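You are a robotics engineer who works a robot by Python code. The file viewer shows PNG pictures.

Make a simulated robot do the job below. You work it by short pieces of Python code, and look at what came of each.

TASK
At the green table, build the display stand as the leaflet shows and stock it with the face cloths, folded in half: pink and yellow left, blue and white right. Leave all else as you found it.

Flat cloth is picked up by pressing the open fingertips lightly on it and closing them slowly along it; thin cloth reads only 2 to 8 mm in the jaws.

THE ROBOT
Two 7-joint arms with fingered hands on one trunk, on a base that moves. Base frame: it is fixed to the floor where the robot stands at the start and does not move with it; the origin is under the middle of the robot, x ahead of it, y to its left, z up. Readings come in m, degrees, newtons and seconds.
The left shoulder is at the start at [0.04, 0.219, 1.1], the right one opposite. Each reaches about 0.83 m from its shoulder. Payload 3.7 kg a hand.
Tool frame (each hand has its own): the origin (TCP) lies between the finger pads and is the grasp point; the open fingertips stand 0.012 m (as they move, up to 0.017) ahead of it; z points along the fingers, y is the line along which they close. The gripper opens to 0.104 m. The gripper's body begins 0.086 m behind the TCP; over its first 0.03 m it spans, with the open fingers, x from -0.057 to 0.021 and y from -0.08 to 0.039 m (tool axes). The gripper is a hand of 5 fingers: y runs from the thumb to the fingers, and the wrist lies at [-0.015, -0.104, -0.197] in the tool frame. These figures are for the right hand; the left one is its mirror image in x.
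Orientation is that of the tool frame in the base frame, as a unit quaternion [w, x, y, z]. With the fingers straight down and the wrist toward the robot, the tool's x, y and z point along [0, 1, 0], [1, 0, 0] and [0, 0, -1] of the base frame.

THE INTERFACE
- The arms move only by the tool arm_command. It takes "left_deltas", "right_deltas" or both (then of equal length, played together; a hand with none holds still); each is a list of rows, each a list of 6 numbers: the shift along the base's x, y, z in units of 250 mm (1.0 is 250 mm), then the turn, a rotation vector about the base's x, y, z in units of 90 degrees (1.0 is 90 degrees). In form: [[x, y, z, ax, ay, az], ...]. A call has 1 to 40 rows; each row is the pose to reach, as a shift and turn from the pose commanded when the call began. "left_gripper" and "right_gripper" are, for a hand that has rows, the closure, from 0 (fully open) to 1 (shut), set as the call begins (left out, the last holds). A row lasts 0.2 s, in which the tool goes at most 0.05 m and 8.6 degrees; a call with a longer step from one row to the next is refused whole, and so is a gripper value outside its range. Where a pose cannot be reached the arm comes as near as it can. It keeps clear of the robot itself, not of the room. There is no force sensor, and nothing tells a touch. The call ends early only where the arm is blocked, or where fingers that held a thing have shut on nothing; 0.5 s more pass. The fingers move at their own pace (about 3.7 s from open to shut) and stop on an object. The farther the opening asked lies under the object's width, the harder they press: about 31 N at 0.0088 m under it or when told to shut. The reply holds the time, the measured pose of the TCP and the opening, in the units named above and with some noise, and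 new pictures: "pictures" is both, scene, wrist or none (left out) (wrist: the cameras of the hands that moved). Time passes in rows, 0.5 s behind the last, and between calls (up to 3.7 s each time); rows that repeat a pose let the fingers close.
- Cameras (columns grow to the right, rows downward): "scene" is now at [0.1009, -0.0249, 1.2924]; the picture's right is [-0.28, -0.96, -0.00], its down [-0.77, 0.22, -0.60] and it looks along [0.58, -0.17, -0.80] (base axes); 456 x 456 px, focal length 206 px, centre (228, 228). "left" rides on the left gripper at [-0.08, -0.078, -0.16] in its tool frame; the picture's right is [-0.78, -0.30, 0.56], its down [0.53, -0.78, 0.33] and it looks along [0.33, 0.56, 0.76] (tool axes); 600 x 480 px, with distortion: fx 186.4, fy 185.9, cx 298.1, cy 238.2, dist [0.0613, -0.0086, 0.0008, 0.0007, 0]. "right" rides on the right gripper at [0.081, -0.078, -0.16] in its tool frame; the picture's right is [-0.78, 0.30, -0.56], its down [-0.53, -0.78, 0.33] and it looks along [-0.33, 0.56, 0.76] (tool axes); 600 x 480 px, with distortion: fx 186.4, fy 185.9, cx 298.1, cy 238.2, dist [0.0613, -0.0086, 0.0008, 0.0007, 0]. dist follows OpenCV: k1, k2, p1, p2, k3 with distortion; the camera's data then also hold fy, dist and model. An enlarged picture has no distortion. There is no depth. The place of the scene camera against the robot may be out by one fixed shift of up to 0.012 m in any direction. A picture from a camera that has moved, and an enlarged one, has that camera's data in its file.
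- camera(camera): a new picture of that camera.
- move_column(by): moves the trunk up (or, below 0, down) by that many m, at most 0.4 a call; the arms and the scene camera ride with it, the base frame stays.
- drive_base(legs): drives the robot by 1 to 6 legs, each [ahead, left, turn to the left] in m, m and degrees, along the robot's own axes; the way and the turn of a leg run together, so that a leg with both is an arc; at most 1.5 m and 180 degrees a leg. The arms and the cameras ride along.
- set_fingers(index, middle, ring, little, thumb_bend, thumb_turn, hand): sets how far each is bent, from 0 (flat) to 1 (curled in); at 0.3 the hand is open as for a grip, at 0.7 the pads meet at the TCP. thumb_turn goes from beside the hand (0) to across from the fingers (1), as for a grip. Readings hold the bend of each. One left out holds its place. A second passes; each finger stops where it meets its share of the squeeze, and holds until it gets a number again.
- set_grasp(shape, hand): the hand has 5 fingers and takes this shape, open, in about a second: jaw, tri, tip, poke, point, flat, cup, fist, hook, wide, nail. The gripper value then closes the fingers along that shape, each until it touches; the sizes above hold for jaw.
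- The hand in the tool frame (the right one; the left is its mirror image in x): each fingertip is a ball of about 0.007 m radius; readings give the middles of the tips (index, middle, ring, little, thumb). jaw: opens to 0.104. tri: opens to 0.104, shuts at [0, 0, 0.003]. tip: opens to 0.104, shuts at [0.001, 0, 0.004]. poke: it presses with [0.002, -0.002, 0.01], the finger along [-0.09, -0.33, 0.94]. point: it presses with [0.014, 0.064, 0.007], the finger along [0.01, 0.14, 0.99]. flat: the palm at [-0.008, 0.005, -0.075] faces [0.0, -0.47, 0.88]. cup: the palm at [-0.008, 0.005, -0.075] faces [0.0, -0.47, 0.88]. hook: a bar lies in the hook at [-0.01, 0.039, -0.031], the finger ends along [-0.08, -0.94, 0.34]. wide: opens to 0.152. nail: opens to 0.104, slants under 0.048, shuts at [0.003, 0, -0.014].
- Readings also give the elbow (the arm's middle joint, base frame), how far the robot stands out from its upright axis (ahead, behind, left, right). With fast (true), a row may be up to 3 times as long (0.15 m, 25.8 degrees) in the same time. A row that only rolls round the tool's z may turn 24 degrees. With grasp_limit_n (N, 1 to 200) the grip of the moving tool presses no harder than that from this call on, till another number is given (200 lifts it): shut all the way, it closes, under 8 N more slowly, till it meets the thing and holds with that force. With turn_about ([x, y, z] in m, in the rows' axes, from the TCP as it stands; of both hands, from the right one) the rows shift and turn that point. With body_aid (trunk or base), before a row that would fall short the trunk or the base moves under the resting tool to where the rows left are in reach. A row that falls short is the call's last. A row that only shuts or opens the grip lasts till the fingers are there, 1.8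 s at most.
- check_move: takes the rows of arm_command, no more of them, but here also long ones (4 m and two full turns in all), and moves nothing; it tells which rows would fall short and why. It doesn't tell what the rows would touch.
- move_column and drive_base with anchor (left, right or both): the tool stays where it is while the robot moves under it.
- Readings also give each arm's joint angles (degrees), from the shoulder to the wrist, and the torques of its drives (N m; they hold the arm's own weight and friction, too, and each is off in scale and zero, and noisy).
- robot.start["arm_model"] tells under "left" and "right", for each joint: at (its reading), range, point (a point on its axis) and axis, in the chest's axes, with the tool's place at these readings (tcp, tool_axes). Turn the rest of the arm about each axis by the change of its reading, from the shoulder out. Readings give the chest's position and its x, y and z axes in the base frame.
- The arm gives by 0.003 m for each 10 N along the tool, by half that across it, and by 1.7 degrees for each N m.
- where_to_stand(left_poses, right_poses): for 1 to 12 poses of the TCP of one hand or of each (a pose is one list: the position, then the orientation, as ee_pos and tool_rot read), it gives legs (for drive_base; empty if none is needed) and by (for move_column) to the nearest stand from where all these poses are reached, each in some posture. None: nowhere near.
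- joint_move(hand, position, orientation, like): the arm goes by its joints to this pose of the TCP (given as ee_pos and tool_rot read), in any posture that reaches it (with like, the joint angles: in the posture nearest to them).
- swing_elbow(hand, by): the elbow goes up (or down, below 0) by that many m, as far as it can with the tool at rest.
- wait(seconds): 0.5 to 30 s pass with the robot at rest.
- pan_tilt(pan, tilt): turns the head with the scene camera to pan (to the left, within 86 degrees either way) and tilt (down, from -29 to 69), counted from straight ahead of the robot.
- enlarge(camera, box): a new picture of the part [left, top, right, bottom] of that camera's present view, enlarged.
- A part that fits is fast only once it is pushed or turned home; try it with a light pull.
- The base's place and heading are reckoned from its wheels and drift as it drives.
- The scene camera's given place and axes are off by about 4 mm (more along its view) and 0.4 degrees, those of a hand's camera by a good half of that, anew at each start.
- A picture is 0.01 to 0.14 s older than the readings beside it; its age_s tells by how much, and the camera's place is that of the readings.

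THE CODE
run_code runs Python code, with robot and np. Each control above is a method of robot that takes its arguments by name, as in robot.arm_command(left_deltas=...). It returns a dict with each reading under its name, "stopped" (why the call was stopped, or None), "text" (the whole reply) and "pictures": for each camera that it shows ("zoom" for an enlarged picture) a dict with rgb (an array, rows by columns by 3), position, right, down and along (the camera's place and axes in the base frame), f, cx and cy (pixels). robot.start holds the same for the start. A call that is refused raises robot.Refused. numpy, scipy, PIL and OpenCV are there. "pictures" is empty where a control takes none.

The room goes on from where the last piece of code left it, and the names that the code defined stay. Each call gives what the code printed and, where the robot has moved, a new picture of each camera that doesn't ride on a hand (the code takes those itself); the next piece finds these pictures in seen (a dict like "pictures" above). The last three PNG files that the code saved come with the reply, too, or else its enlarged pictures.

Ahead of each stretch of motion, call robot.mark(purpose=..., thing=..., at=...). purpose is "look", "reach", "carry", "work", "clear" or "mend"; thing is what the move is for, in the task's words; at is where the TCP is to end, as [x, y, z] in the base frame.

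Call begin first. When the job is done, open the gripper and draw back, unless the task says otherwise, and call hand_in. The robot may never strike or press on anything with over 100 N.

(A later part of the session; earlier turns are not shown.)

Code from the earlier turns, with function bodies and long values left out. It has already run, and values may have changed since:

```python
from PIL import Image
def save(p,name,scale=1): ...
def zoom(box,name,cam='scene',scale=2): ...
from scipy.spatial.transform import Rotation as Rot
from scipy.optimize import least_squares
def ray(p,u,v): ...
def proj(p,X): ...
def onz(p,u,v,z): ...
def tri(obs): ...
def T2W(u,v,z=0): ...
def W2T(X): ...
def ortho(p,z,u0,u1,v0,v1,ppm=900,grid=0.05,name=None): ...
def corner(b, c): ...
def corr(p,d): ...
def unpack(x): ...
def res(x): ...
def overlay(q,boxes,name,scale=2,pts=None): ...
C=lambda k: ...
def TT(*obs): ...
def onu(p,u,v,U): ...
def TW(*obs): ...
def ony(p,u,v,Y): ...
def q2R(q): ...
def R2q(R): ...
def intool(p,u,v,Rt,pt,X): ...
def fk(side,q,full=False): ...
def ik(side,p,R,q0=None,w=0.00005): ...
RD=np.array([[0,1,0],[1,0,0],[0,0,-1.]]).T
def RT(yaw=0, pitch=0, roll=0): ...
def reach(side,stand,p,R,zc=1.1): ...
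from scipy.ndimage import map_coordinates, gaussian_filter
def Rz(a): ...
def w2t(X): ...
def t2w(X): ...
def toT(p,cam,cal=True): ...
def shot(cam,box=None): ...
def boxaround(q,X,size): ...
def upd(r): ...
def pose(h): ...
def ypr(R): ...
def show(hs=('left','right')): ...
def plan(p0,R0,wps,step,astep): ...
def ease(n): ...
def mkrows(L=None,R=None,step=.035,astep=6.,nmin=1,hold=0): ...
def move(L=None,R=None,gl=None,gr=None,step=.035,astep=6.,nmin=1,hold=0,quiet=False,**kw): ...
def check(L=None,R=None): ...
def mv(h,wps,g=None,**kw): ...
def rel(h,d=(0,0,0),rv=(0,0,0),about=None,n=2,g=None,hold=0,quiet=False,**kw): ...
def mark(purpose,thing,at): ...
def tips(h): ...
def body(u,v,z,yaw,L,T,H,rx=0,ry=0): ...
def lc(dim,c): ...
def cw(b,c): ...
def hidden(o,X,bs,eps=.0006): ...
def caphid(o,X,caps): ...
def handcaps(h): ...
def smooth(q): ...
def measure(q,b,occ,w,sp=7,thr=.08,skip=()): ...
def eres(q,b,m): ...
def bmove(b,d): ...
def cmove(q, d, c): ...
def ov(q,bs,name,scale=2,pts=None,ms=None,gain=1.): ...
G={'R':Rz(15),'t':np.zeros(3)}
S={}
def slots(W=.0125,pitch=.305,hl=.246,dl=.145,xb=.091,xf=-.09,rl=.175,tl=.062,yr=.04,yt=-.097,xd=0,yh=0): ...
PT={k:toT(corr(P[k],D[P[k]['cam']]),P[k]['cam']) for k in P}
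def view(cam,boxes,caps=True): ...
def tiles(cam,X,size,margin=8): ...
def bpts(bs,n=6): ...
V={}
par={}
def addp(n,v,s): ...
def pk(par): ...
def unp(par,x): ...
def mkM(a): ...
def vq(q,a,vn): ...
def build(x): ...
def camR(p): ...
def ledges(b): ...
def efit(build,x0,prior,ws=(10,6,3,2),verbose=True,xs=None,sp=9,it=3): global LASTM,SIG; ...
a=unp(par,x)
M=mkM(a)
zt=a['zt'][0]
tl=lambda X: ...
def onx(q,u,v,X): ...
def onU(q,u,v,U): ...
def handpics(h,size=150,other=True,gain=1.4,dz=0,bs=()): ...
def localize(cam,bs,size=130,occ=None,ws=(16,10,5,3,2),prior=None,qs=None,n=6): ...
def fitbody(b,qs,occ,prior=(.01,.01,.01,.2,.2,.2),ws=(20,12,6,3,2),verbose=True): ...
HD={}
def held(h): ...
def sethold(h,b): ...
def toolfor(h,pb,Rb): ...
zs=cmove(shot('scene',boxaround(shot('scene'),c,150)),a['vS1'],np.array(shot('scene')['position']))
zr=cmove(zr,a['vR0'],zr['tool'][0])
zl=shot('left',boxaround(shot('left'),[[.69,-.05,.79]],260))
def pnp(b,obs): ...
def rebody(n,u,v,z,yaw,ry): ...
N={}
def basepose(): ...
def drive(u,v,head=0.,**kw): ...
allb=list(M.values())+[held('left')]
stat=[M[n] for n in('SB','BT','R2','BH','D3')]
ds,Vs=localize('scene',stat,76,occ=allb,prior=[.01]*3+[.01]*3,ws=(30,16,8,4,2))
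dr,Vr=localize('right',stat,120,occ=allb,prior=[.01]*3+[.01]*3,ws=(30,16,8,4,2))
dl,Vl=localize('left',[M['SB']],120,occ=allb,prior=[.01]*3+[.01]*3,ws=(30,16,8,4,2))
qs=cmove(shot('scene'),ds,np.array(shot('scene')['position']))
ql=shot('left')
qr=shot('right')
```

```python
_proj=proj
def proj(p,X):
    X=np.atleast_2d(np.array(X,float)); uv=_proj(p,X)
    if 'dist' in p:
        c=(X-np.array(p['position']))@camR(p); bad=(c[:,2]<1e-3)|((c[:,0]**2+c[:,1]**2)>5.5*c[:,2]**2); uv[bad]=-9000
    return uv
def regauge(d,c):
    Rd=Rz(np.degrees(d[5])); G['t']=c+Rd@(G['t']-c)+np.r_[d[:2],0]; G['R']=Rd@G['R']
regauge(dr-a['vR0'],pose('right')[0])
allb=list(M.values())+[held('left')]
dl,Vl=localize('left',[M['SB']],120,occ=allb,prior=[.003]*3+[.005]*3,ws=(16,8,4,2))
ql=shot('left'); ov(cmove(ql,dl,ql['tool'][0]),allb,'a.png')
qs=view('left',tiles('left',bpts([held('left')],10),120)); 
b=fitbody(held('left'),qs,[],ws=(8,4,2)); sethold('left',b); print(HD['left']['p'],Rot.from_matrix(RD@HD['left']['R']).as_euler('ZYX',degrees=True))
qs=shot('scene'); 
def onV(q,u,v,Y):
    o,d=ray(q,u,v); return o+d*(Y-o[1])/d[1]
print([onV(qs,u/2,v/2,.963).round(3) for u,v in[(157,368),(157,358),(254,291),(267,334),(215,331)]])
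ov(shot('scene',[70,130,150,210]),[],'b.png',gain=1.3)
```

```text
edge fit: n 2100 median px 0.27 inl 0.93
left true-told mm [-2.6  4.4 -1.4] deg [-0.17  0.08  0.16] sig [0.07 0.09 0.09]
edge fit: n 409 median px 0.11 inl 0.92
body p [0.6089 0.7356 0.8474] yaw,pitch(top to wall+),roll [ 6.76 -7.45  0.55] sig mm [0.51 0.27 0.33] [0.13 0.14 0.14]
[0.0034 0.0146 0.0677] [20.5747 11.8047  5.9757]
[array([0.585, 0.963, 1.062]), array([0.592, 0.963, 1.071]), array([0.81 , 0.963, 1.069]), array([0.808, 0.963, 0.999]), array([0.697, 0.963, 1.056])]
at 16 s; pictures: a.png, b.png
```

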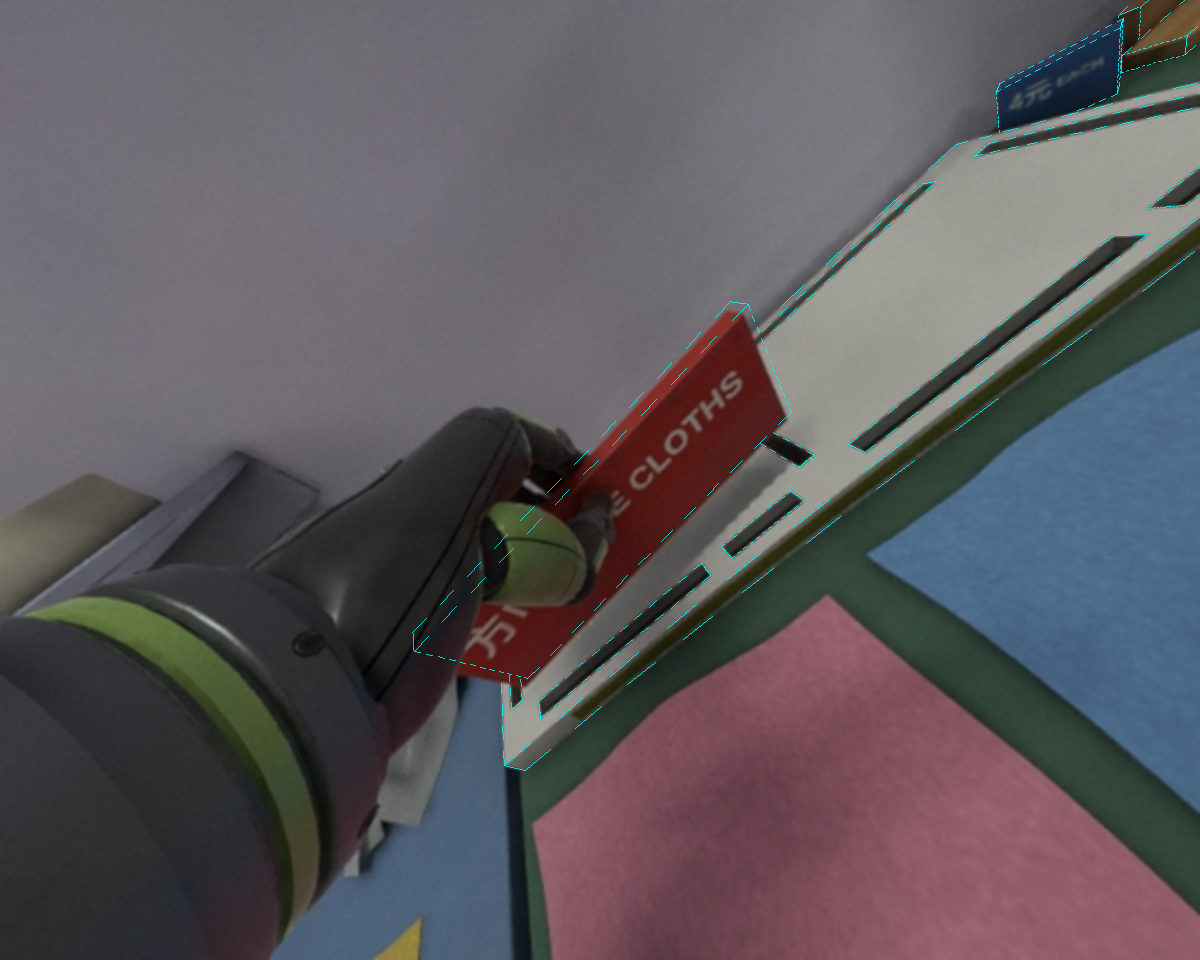

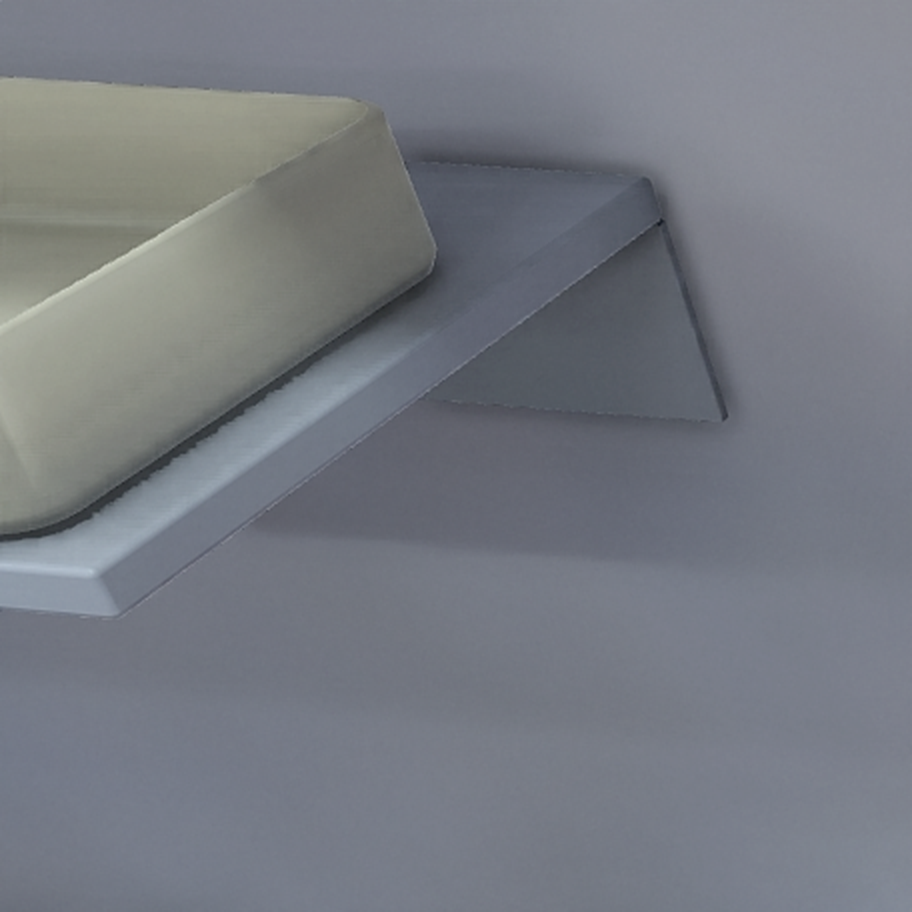

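```python
def slotpose(n):
    s=M['SB']; x,y,sx,sy=s['slots'][n]; return s['p']+s['R']@np.array([x,y,s['dim'][2]]),s['R']@(Rz(90) if n[0]=='D' else np.eye(3))
def Ry(a): return Rot.from_euler('y',a,degrees=True).as_matrix()
def Rx(a): return Rot.from_euler('x',a,degrees=True).as_matrix()
ps,Rs=slotpose('Hl'); print(ps)
pg,Rg=toolfor('left',ps+[-.007,0,.012]-dl[:3],Rs@Ry(-4)); print(pg,ypr(Rg))
check(L=[(pg,Rg)])
mark('carry','red header',pg)
p,R=pose('left')
r=move(L=[(pg+[-.03,-.005,.02],Rg),(pg,Rg)],step=.03)
def relfit(h,slot,size=110,ws=(12,6,3,2),extra=(),name='a.png',zoomsize=None):
    # plate and held part in the same hand-camera pictures; returns the part's true pose and the hand's error
    b=held(h); qs=view(h,tiles(h,np.r_[bpts([b],8),bpts([M['SB']],8)],size)); occ=list(M.values())
    b=fitbody(b,qs,[],prior=(.003,.003,.003,.05,.05,.05),ws=ws,verbose=False); sethold(h,b)
    c=qs[0]['tool'][0]; d0=ERR[h]; mvb=lambda d:dict(b,p=c+Rot.from_rotvec(d[3:]).apply(b['p']-c)+d[:3],R=Rot.from_rotvec(d[3:]).as_matrix()@b['R'])
    st=[M['SB']]+[M[n] for n in extra]
    d=efit(lambda d:[(cmove(q,d,c),st,occ+[mvb(d)]) for q in qs],d0,[.003]*3+[.006]*3,ws=ws); ERR[h]=d; bt=mvb(d)
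    print('hand err mm',(d[:3]*1e3).round(1),np.degrees(d[3:]).round(2),'| in hand',(HD[h]['p']*1e3).round(1),Rot.from_matrix(RD@HD[h]['R']).as_euler('ZYX',degrees=True).round(2))
    if slot: report(bt,slot)
    q=cmove(shot(h,boxaround(shot(h),bpts([b]),zoomsize) if zoomsize else None),d,c); ov(q,occ+[bt],name,gain=1.3)
    return bt,[cmove(q,d,c) for q in qs]
def report(bt,slot):
    ps,Rs=slotpose(slot)
    if (Rs.T@bt['R'])[0,0]<0: Rs=Rs@Rz(180)
    e=Rs.T@(bt['p']-ps); ends=[Rs.T@(bt['p']+s*bt['R'][:,1]*bt['dim'][1]/2-ps) for s in(1,-1)]
    print('part vs slot mm (across,along,up)',(e*1e3).round(2),'yaw,lean,roll',Rot.from_matrix(Rs.T@bt['R']).as_euler('ZYX',degrees=True).round(2),'| ends across',[round(x[0]*1e3,2) for x in ends],'up',[round(x[2]*1e3,1) for x in ends])
ERR={'left':dl,'right':a['vR0']}
bt,qs=relfit('left','Hl')
z=shot('scene',boxaround(shot('scene'),[ps+[0,0,.04]],100)); ov(z,[],'b.png',gain=1.3)
```

```text
[0.7846 0.7711 0.7936]
[0.7475 0.7752 0.8676] [-20.1682  16.8846  -0.114 ]
every row is in reach
left fingertips at the last pose, as now bent (base frame): [[0.952, 0.524, 0.874], [0.957, 0.541, 0.871], [0.962, 0.557, 0.875], [0.975, 0.566, 0.889], [0.93, 0.534, 0.883]]
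left T [0.747  0.7755 0.8677] ypr [-20.07  16.83   0.  ] w 0.0106 q [63.5, 47.6, -62.8, 85.1, 58.3, -42.7, 16.9] elbow [0.34 0.98 1.01]
edge fit: n 1215 median px 0.82 inl 0.58
hand err mm [-2.8  5.6 -1.4] [-0.48 -0.23  0.28] | in hand [ 3.1 13.5 66.2] [21.56 12.15  7.25]
part vs slot mm (across,along,up) [-8.88  1.52 13.38] yaw,lean,roll [ 1.36 -3.76  0.65] | ends across [np.float64(-11.87), np.float64(-5.88)] up [np.float64(14.8), np.float64(12.0)]
at 19 s; pictures: scene, a.png, b.png
```

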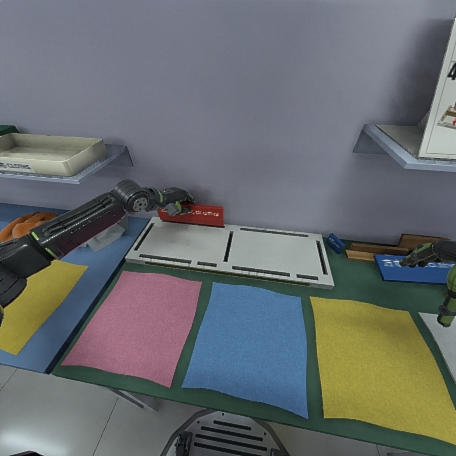

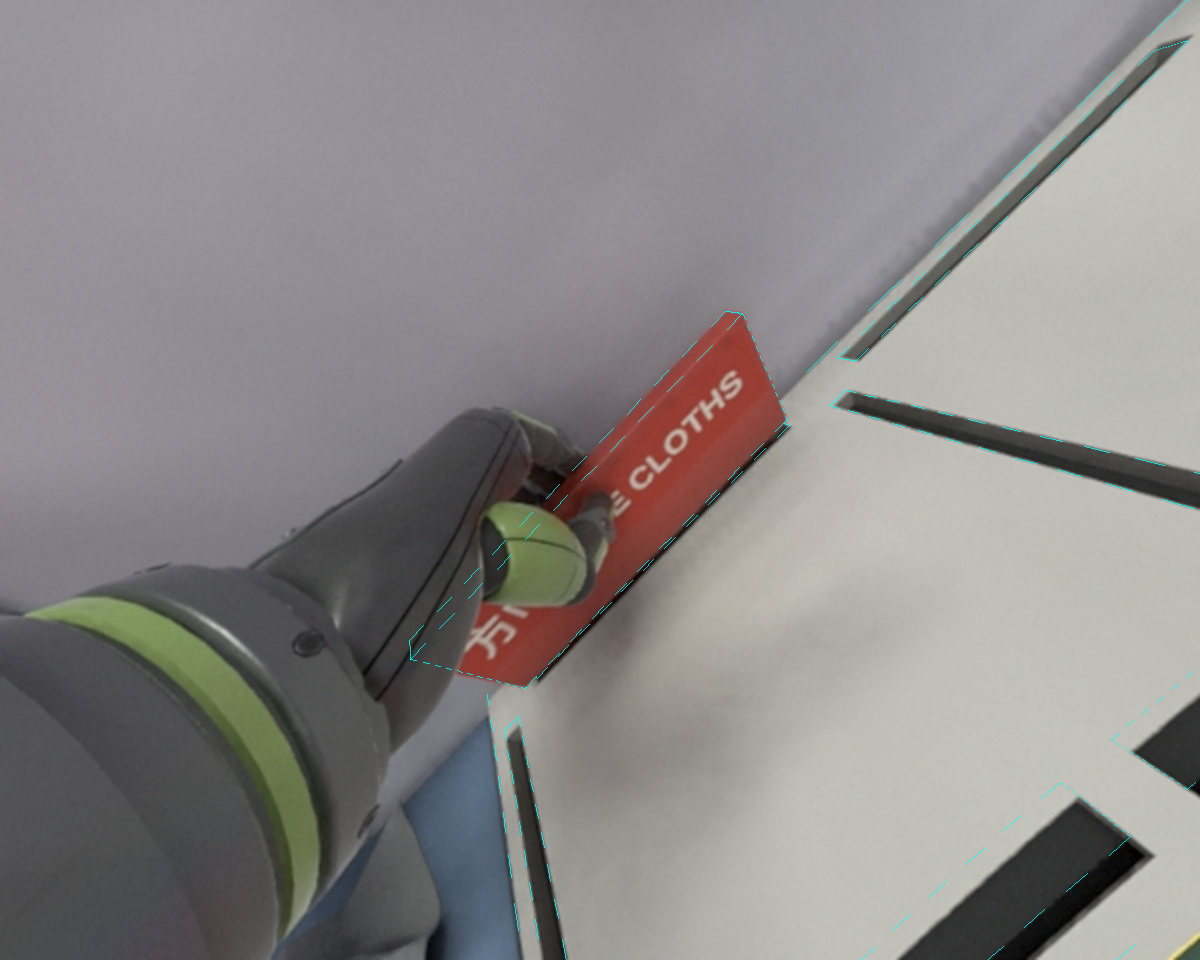

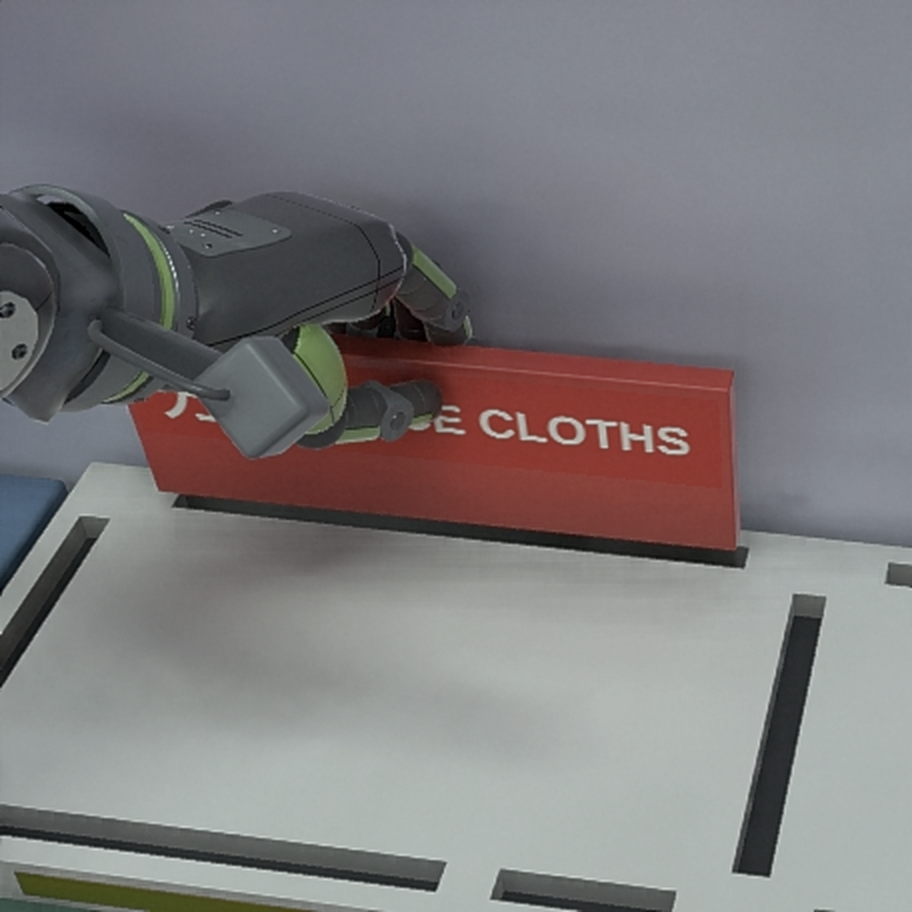

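```python
def mvbody(b,d,c):
    Rd=Rot.from_rotvec(d[3:6]).as_matrix(); return dict(b,p=c+Rd@(b['p']-c)+d[:3],R=Rd@b['R'])
def loc2(cam,st,occ,d0=None,size=None,prior=None,extra=None,ws=(8,4,2),verbose=True):
    full=view(cam,[None]); smooth(full[0]); c=full[0]['tool'][0] if cam!='scene' else np.array(full[0]['position'])
    d0=ERR.get(cam,np.zeros(6)) if d0 is None else d0; prior=prior or [.004]*3+[.007]*3
    d=efit(lambda d:[(cmove(full[0],d,c),st,occ)],d0,prior,ws=(10,6,4,2),sp=5,verbose=False)
    X=bpts(st,8) if extra is None else np.r_[bpts(st,8),extra]
    X=X[~caphid(np.array(full[0]['position']),X,full[0]['caps'])]
    qs=view(cam,tiles(cam,X,size or(76 if cam=='scene' else 120)))
    for q in qs: smooth(q)
    d=efit(lambda d:[(cmove(q,d,c),st,occ) for q in qs],d0,prior,ws=ws,xs=d,verbose=verbose); ERR[cam]=d
    if verbose: print(cam,'true-told mm',(d[:3]*1e3).round(1),'deg',np.degrees(d[3:]).round(2),'sig',(SIG[:3]*1e3).round(2))
    return d,[cmove(q,d,c) for q in qs]
allb=list(M.values())+[bt]
dl2,Vl2=loc2('left',[M['SB']],allb,extra=bpts([bt],8))
ERR['scene']=ds
ds2,Vs2=loc2('scene',[M['SB']],allb,extra=bpts([bt],8))
bt=fitbody(bt,Vl2+Vs2,list(M.values()),prior=(.003,)*3+(.05,)*3,ws=(8,4,2)); report(bt,'Hl')
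V['Vl']=Vl;V['Vl2']=Vl2;V['Vs']=Vs;V['Vs2']=Vs2;V['Vr']=Vr
bh_prev=allb[-1]
par2={}; _p=par; par=par2
s=M['SB']; addp('dim',s['dim'],[.002,.003,.001]); addp('sl',a['sl'],[.001,1e-6]+[.002]*8); addp('hb',np.zeros(6),[.002]*3+[.02]*3); addp('hd',bt['dim'],[.001,.002,.001])
for n in('Vl','Vl2','Vs','Vs2','Vr'): addp(n,np.zeros(6),[.003]*3+[.006]*3)
def build2(x):
    z=unp(par2,x); sb=dict(p=s['p'],R=s['R'],dim=z['dim'],slots=slots(*z['sl'])); hb=bmove(dict(p=bt['p'],R=bt['R'],dim=z['hd']),z['hb']); out=[]
    for n in('Vl','Vl2','Vs','Vs2','Vr'):
        for q in V[n]:
            two=n[-1]=='2'; out.append((cmove(q,z[n],np.array(q['position'])),[sb,hb] if two else [sb],[sb,hb] if two else [sb,old_held]))
    return out
old_held=body(.606,.74,.846,6.76,.2443,.0122,.0853,ry=-7.45)
x2=efit(build2,*pk(par2),ws=(4,2,2),sp=10); z=unp(par2,x2); sg=unp(par2,SIG)
for n in z: print(n,z[n],sg[n])
```

```text
<string>:122: RuntimeWarning: invalid value encountered in divide
edge fit: n 1048 median px 0.72 inl 0.63
left true-told mm [-2.8  5.6 -1.4] deg [-0.48 -0.21  0.3 ] sig [0.07 0.04 0.04]
edge fit: n 1393 median px 0.15 inl 1.0
scene true-told mm [-0.1 -1.8 -0.3] deg [-0.11 -0.09  0.01] sig [0.25 0.51 0.33]
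edge fit: n 388 median px 0.43 inl 0.66
body p [0.7755 0.7728 0.8072] yaw,pitch(top to wall+),roll [ 1.3  -3.69  0.57] sig mm [0.2  0.18 0.15] [0.1  0.1  0.09]
part vs slot mm (across,along,up) [-9.1   1.68 13.54] yaw,lean,roll [ 1.32 -3.69  0.57] | ends across [np.float64(-12.0), np.float64(-6.21)] up [np.float64(14.7), np.float64(12.3)]
edge fit: n 6610 median px 0.13 inl 0.96
dim [0.2141 0.6433 0.0218] [0.0001 0.0001 0.0001]
sl [ 0.0135  0.3042  0.2461  0.144   0.0898 -0.0897  0.1746  0.0627  0.0409 -0.0969] [0.     0.     0.0002 0.0002 0.0001 0.0001 0.0001 0.0001 0.0001 0.0001]
hb [ 0.0004  0.0006 -0.0014 -0.0091 -0.008  -0.007 ] [0.0005 0.0003 0.0005 0.0028 0.005  0.0026]
hd [0.0112 0.2459 0.0863] [0.0002 0.0008 0.0005]
Vl [ 0.0002  0.0004 -0.0001 -0.0006  0.0003 -0.0005] [0.0002 0.0002 0.0001 0.0003 0.0005 0.0002]
Vl2 [-0.0003  0.0004 -0.0002 -0.0007 -0.0005 -0.0001] [0.0002 0.0002 0.0001 0.0004 0.0009 0.0004]
Vs [ 0.0002 -0.0004 -0.      0.0002  0.0001  0.0003] [0.0004 0.001  0.0006 0.001  0.0009 0.0008]
Vs2 [ 0.0003  0.0002  0.0004 -0.0003  0.0008 -0.0002] [0.0004 0.0005 0.0004 0.0005 0.0007 0.0004]
Vr [ 0.0004 -0.0004  0.0003  0.0005  0.0009  0.0005] [0.0003 0.0003 0.0002 0.0006 0.0006 0.0004]
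at 19 s; pictures: 244_zoom.png, 245_zoom.png, 246_zoom.png
```

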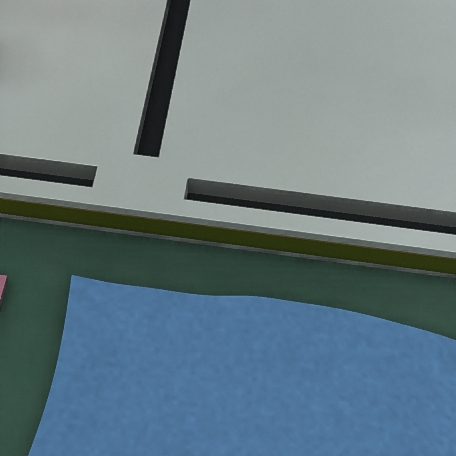

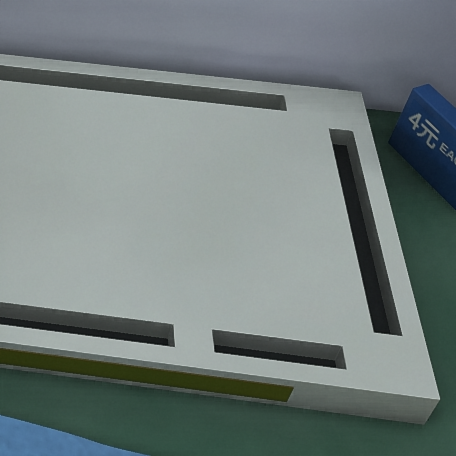

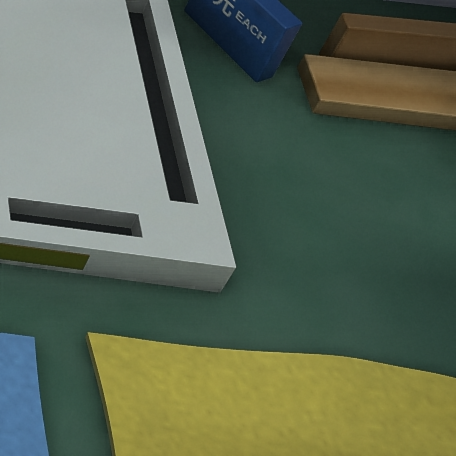

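```python
M['SB']=dict(p=s['p'],R=s['R'],dim=z['dim'],slots=slots(*z['sl']))
print(np.array([q['position'] for q in Vl2]).std(0),np.array([q['along'] for q in Vl2]).std(0),len(Vl2))
ims=[]
for q in Vl2:
    ms=[measure(q,b_,[M['SB'],bt],4) for b_ in(M['SB'],bt)]
    print(q['f'],q['cx'],q['cy'],[(len(m),np.median(np.abs(eres(q,b_,m))).round(2) if len(m) else 0) for b_,m in zip((M['SB'],bt),ms)])
    ims.append(ov(q,[M['SB'],bt],None,1,ms=ms))
def sheet(ims,name,n=3):
    w,h=ims[0].size; I=Image.new('RGB',(w*n,h*((len(ims)+n-1)//n)))
    for i,m in enumerate(ims): I.paste(m,(w*(i%n),h*(i//n)))
    I.save(name)
sheet(ims[:9],'a.png')
if len(ims)>9: sheet(ims[9:],'b.png')
```

```text
[0. 0. 0.] [0. 0. 0.] 11
950.3 454.5 -365.2 [(156, np.float64(0.78)), (38, np.float64(0.19))]
970.9 470.0 -709.5 [(213, np.float64(0.69)), (0, 0)]
940.0 196.6 16.5 [(95, np.float64(1.28)), (93, np.float64(0.06))]
937.4 -32.7 439.2 [(65, np.float64(1.33)), (191, np.float64(0.39))]
953.5 -504.4 444.8 [(250, np.float64(1.21)), (0, 0)]
974.0 -677.6 886.7 [(228, np.float64(1.53)), (0, 0)]
995.5 -781.4 -636.4 [(69, np.float64(2.03)), (0, 0)]
1001.4 -879.5 -680.2 [(85, np.float64(2.19)), (0, 0)]
998.1 -877.6 1172.7 [(179, np.float64(0.82)), (0, 0)]
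974.0 -871.9 221.1 [(150, np.float64(1.52)), (0, 0)]
981.3 -867.7 -343.5 [(40, np.float64(1.99)), (0, 0)]
at 19 s; pictures: a.png, b.png
```

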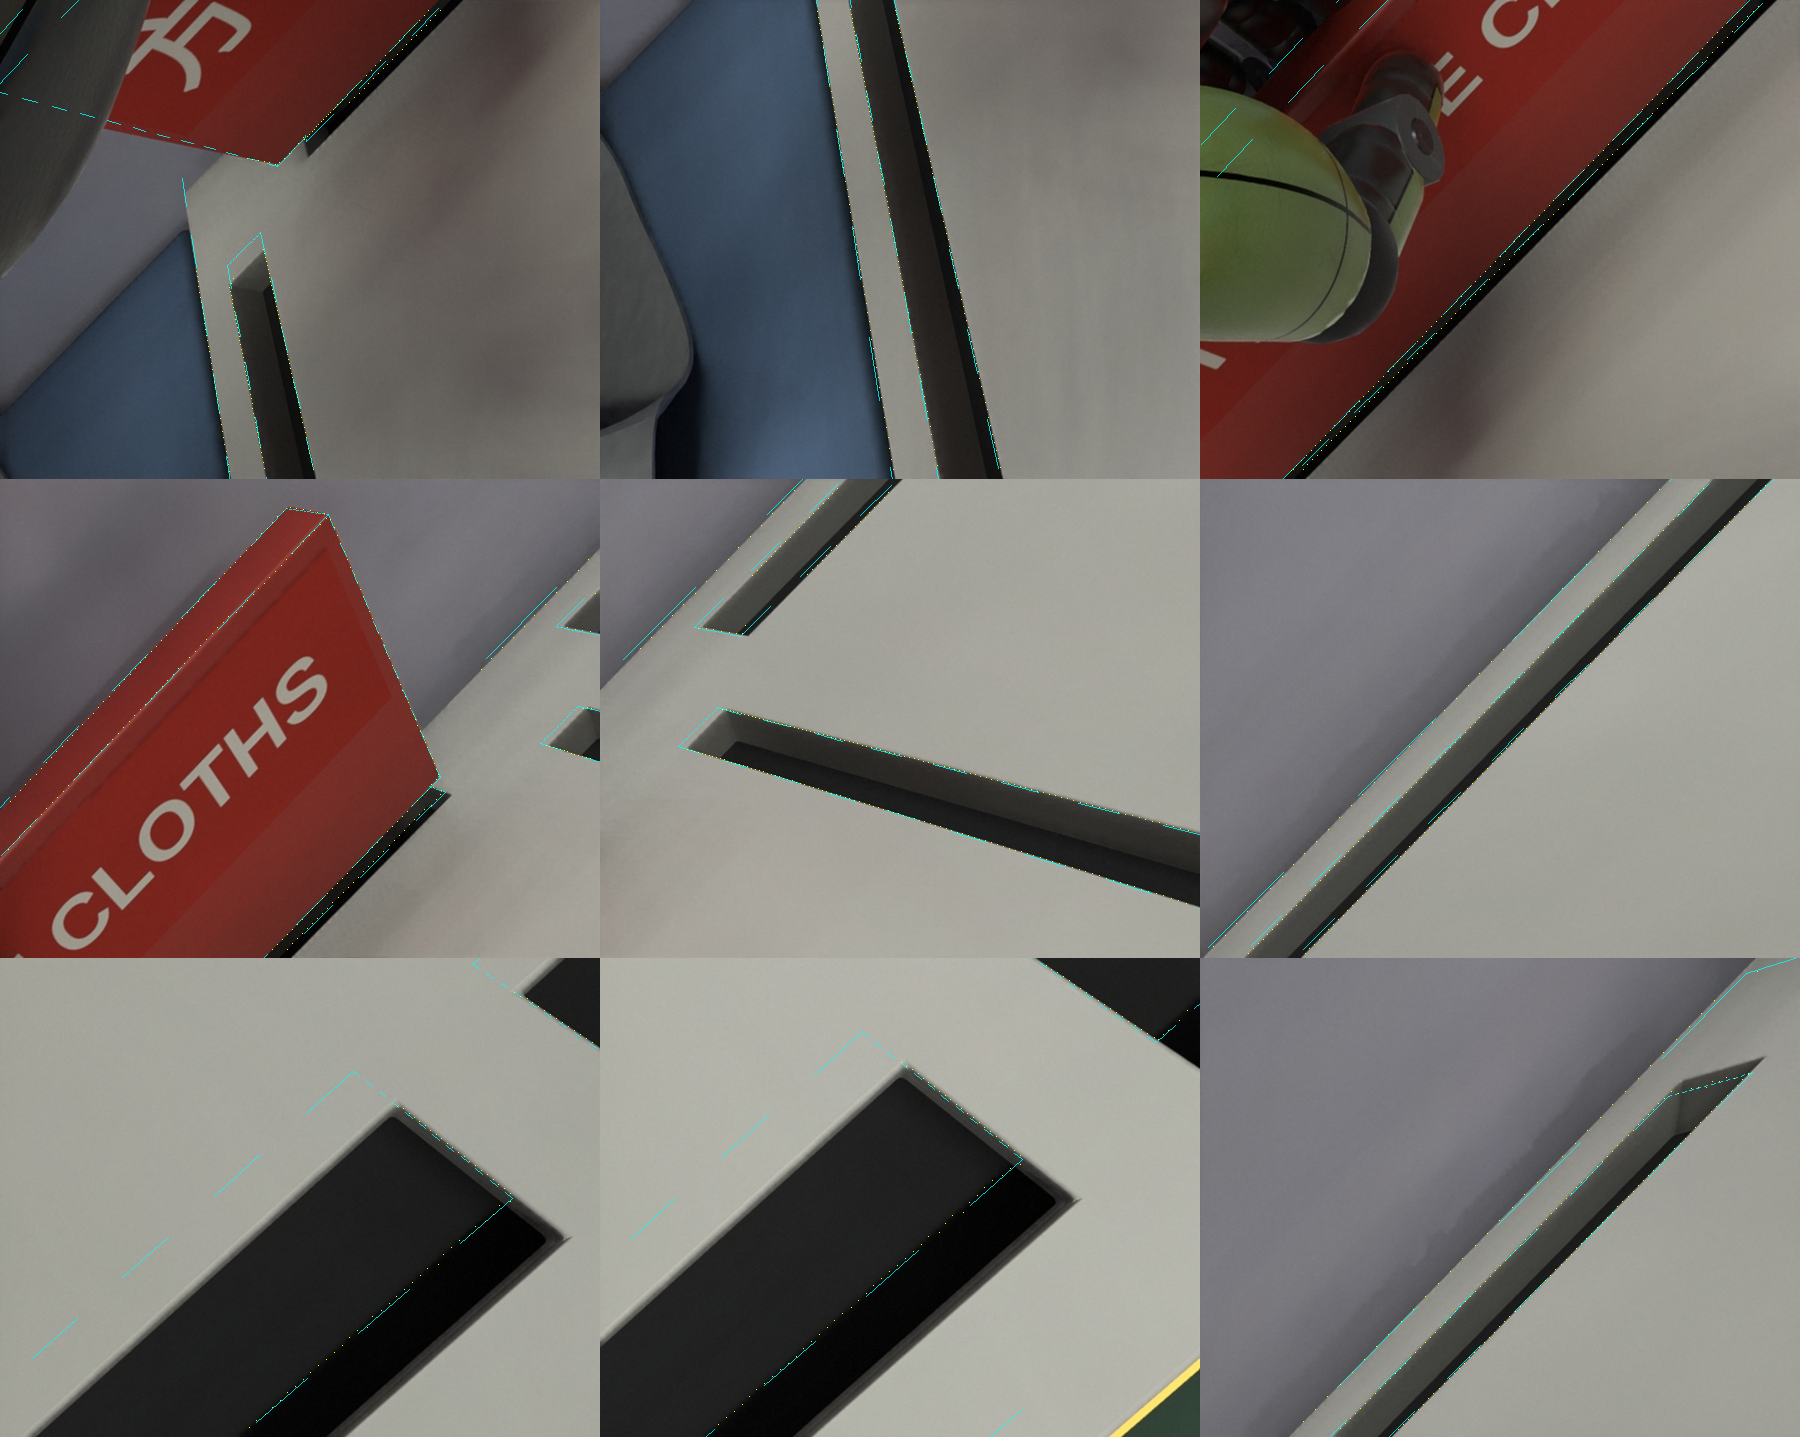

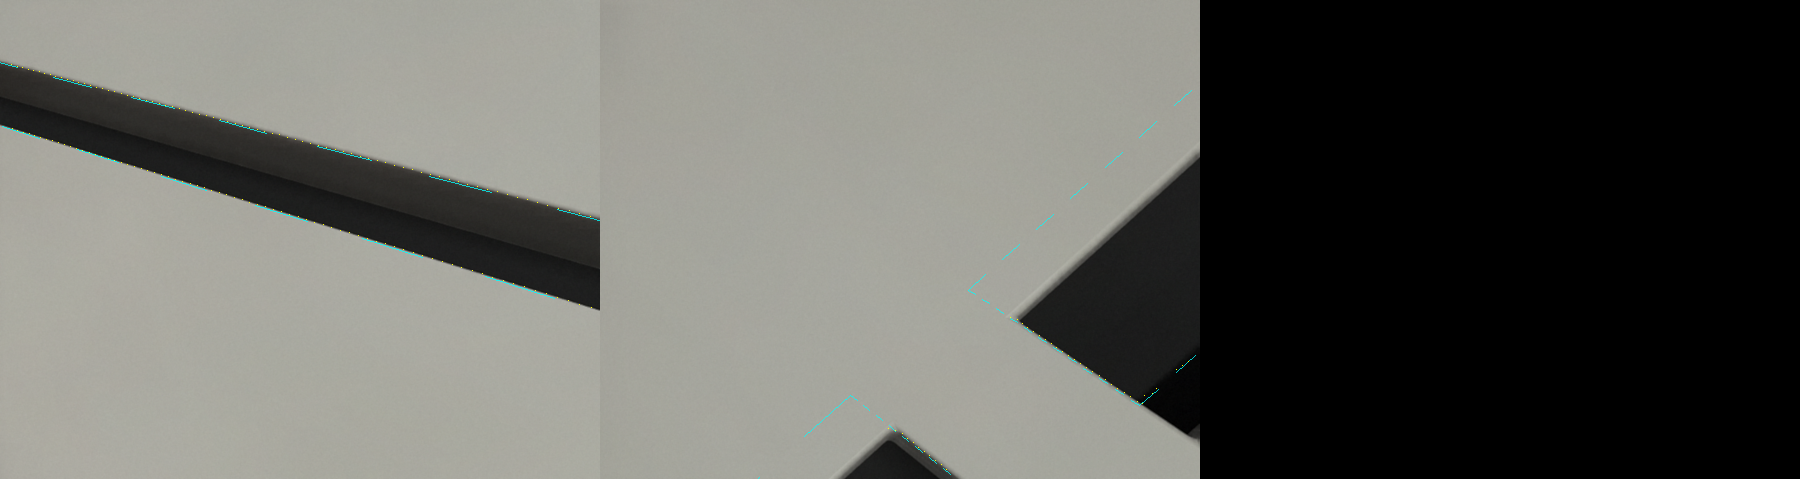

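```python
src2=r'''
def polar(b):
    if 'slots' not in b: return {}
    E=ledges(b); pol={}
    for i in range(4):
        m=E[i].mean(0); d=np.array([-m[0],-m[1],0]); pol[i]=d/np.linalg.norm(d)
    for k in range(12,len(E),4):
        c=E[k:k+4].mean((0,1))
        for i in range(k,k+4):
            d=E[i].mean(0)-c; pol[i]=d/np.linalg.norm(d)
    return pol
def measure(q,b,occ,w,sp=7,thr=.08,skip=()):
    sm=smooth(q);H,W=sm.shape[:2];o=np.array(q['position']);out=[]; pol=polar(b); oth=[x for x in occ if x is not b]
    for ei,(A,B_) in enumerate(ledges(b)):
        if ei in skip or (pol and ei not in pol and w>4): continue
        Aw=b['p']+b['R']@A;Bw=b['p']+b['R']@B_
        s0=np.linspace(0,1,41); X=Aw+s0[:,None]*(Bw-Aw); uv=proj(q,X); good=((X-o)@q['along']>.02)&(uv[:,0]>-300)&(uv[:,0]<W+300)&(uv[:,1]>-300)&(uv[:,1]<H+300)
        if good.sum()<2: continue
        s0=s0[good]; cl=np.r_[0,np.cumsum(np.linalg.norm(np.diff(uv[good],axis=0),axis=1))]; ln=cl[-1]
        if ln<8: continue
        n=int(max(3,ln/sp)); s=np.interp(np.linspace(3.5,ln-3.5,n),cl,s0); X=Aw+s[:,None]*(Bw-Aw)
        uv=proj(q,X); ok=(uv[:,0]>w+3)&(uv[:,0]<W-w-3)&(uv[:,1]>w+3)&(uv[:,1]<H-w-3)
        if not ok.any(): continue
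        s,X,uv=s[ok],X[ok],uv[ok]
        ok=~hidden(o,X,[b],.0002)&~hidden(o,X,oth,.0004)
        if q.get('caps'): ok&=~caphid(o,X,q['caps'])
        if not ok.any(): continue
        s,X,uv=s[ok],X[ok],uv[ok]
        t=proj(q,X+1e-4*(Bw-Aw))-uv; t/=np.linalg.norm(t,axis=1)[:,None]+1e-12; nn=np.c_[-t[:,1],t[:,0]]; ds=np.arange(-w-1,w+1.01,.25)
        pts=uv[:,None,None,:]+ds[None,:,None,None]*nn[:,None,None,:]+np.arange(-3,3.1)[None,None,:,None]*t[:,None,None,:]-.5
        pr=np.stack([map_coordinates(sm[...,i],[pts[...,1],pts[...,0]],order=1,mode='nearest').mean(2) for i in range(3)],-1)
        df=pr[:,4:]-pr[:,:-4]; dd=ds[2:-2]
        if ei in pol:
            sg=np.sign(((proj(q,X+1e-4*(b['R']@pol[ei]))-uv)*nn).sum(1)); g=np.maximum(df.sum(2)/1.73*sg[:,None],0)
        else: g=np.linalg.norm(df,axis=2)
        for i in range(len(s)):
            gi=g[i]; pk=np.where((gi[1:-1]>=gi[:-2])&(gi[1:-1]>gi[2:])&(gi[1:-1]>max(thr if ei not in pol else .2,.3*gi.max())))[0]+1
            if not len(pk): continue
            j=pk[np.argmax(gi[pk]*np.exp(-(dd[pk]/w)**2*(.5 if ei in pol else 1.5)))]; a,c=max(j-3,0),min(j+4,len(dd)); ww=np.maximum(gi[a:c]-.6*gi[j],0); d=(ww*dd[a:c]).sum()/ww.sum()
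            out.append((ei,s[i],*(uv[i]+d*nn[i]),*nn[i],min(1,gi[j]/.5)))
    return np.array(out).reshape(-1,7)
def loc2(cam,st,occ,d0=None,size=None,prior=None,extra=None,ws=(10,5,3,2),verbose=True,w0=(20,14,8,4,2)):
    full=view(cam,[None]); smooth(full[0]); c=full[0]['tool'][0] if cam!='scene' else np.array(full[0]['position'])
    d0=ERR.get(cam,np.zeros(6)) if d0 is None else d0; prior=prior or [.005]*3+[.007]*3
    if len(st)>1 or cam=='scene': w0=tuple(x for x in w0 if x<=8)
    d=efit(lambda d:[(cmove(full[0],d,c),st,occ)],d0,prior,ws=w0,sp=5,verbose=False)
    X=bpts(st,8) if extra is None else np.r_[bpts(st,8),extra]
    X=X[~caphid(np.array(full[0]['position']),X,full[0]['caps'])]
    qs=view(cam,tiles(cam,X,size or(76 if cam=='scene' else 120)))
    for q in qs: smooth(q)
    d=efit(lambda d:[(cmove(q,d,c),st,occ) for q in qs],d0,prior,ws=ws,xs=d,verbose=verbose); ERR[cam]=d
    if verbose: print(cam,'true-told mm',(d[:3]*1e3).round(1),'deg',np.degrees(d[3:]).round(2),'sig',(SIG[:3]*1e3).round(2))
    return d,[cmove(q,d,c) for q in qs]
'''
open('lib2.py','w').write(src2); exec(src2)
dl2,Vl2=loc2('left',[M['SB']],[M[n] for n in M]+[bt],extra=bpts([bt],8))
bt=mvbody(held('left'),dl2,pose('left')[0])
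b1=fitbody(bt,Vl2,list(M.values()),prior=(.003,)*3+(.05,)*3,ws=(6,3,2)); report(b1,'Hl')
bt=fitbody(b1,Vl2+Vs2,list(M.values()),prior=(.003,)*3+(.05,)*3,ws=(6,3,2)); report(bt,'Hl')
ims=[]
for q in Vl2[:4]+Vs2[:5]:
    ms=[measure(q,b_,[M['SB'],bt],3) for b_ in(M['SB'],bt)]
    print([(len(m),np.median(np.abs(eres(q,b_,m))).round(2) if len(m) else 0) for b_,m in zip((M['SB'],bt),ms)])
    ims.append(ov(q,[M['SB'],bt],None,1,ms=ms))
sheet(ims,'a.png')
```

```text
edge fit: n 1449 median px 0.27 inl 0.82
left true-told mm [ 2.2  4.7 -1.9] deg [-0.21  0.26 -0.05] sig [0.04 0.03 0.04]
edge fit: n 257 median px 0.17 inl 0.84
body p [0.7804 0.7716 0.8059] yaw,pitch(top to wall+),roll [ 1.1  -3.09  1.04] sig mm [0.44 0.44 0.28] [0.17 0.2  0.16]
part vs slot mm (across,along,up) [-4.2   0.49 12.28] yaw,lean,roll [ 1.12 -3.09  1.04] | ends across [np.float64(-6.72), np.float64(-1.68)] up [np.float64(14.5), np.float64(10.1)]
edge fit: n 462 median px 0.22 inl 0.95
body p [0.7797 0.7729 0.8069] yaw,pitch(top to wall+),roll [ 0.33 -4.3   0.08] sig mm [0.24 0.12 0.21] [0.11 0.08 0.1 ]
part vs slot mm (across,along,up) [-4.96  1.77 13.28] yaw,lean,roll [ 0.36 -4.3   0.08] | ends across [np.float64(-5.73), np.float64(-4.19)] up [np.float64(13.5), np.float64(13.1)]
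[(114, np.float64(0.78)), (33, np.float64(0.19))]
[(203, np.float64(0.47)), (0, 0)]
[(94, np.float64(1.52)), (93, np.float64(0.06))]
[(95, np.float64(0.26)), (206, np.float64(0.32))]
[(353, np.float64(0.12)), (33, np.float64(0.1))]
[(341, np.float64(0.1)), (121, np.float64(0.42))]
[(163, np.float64(0.1)), (107, np.float64(0.56))]
[(279, np.float64(0.06)), (0, 0)]
[(466, np.float64(0.09)), (0, 0)]
at 19 s; pictures: a.png
```

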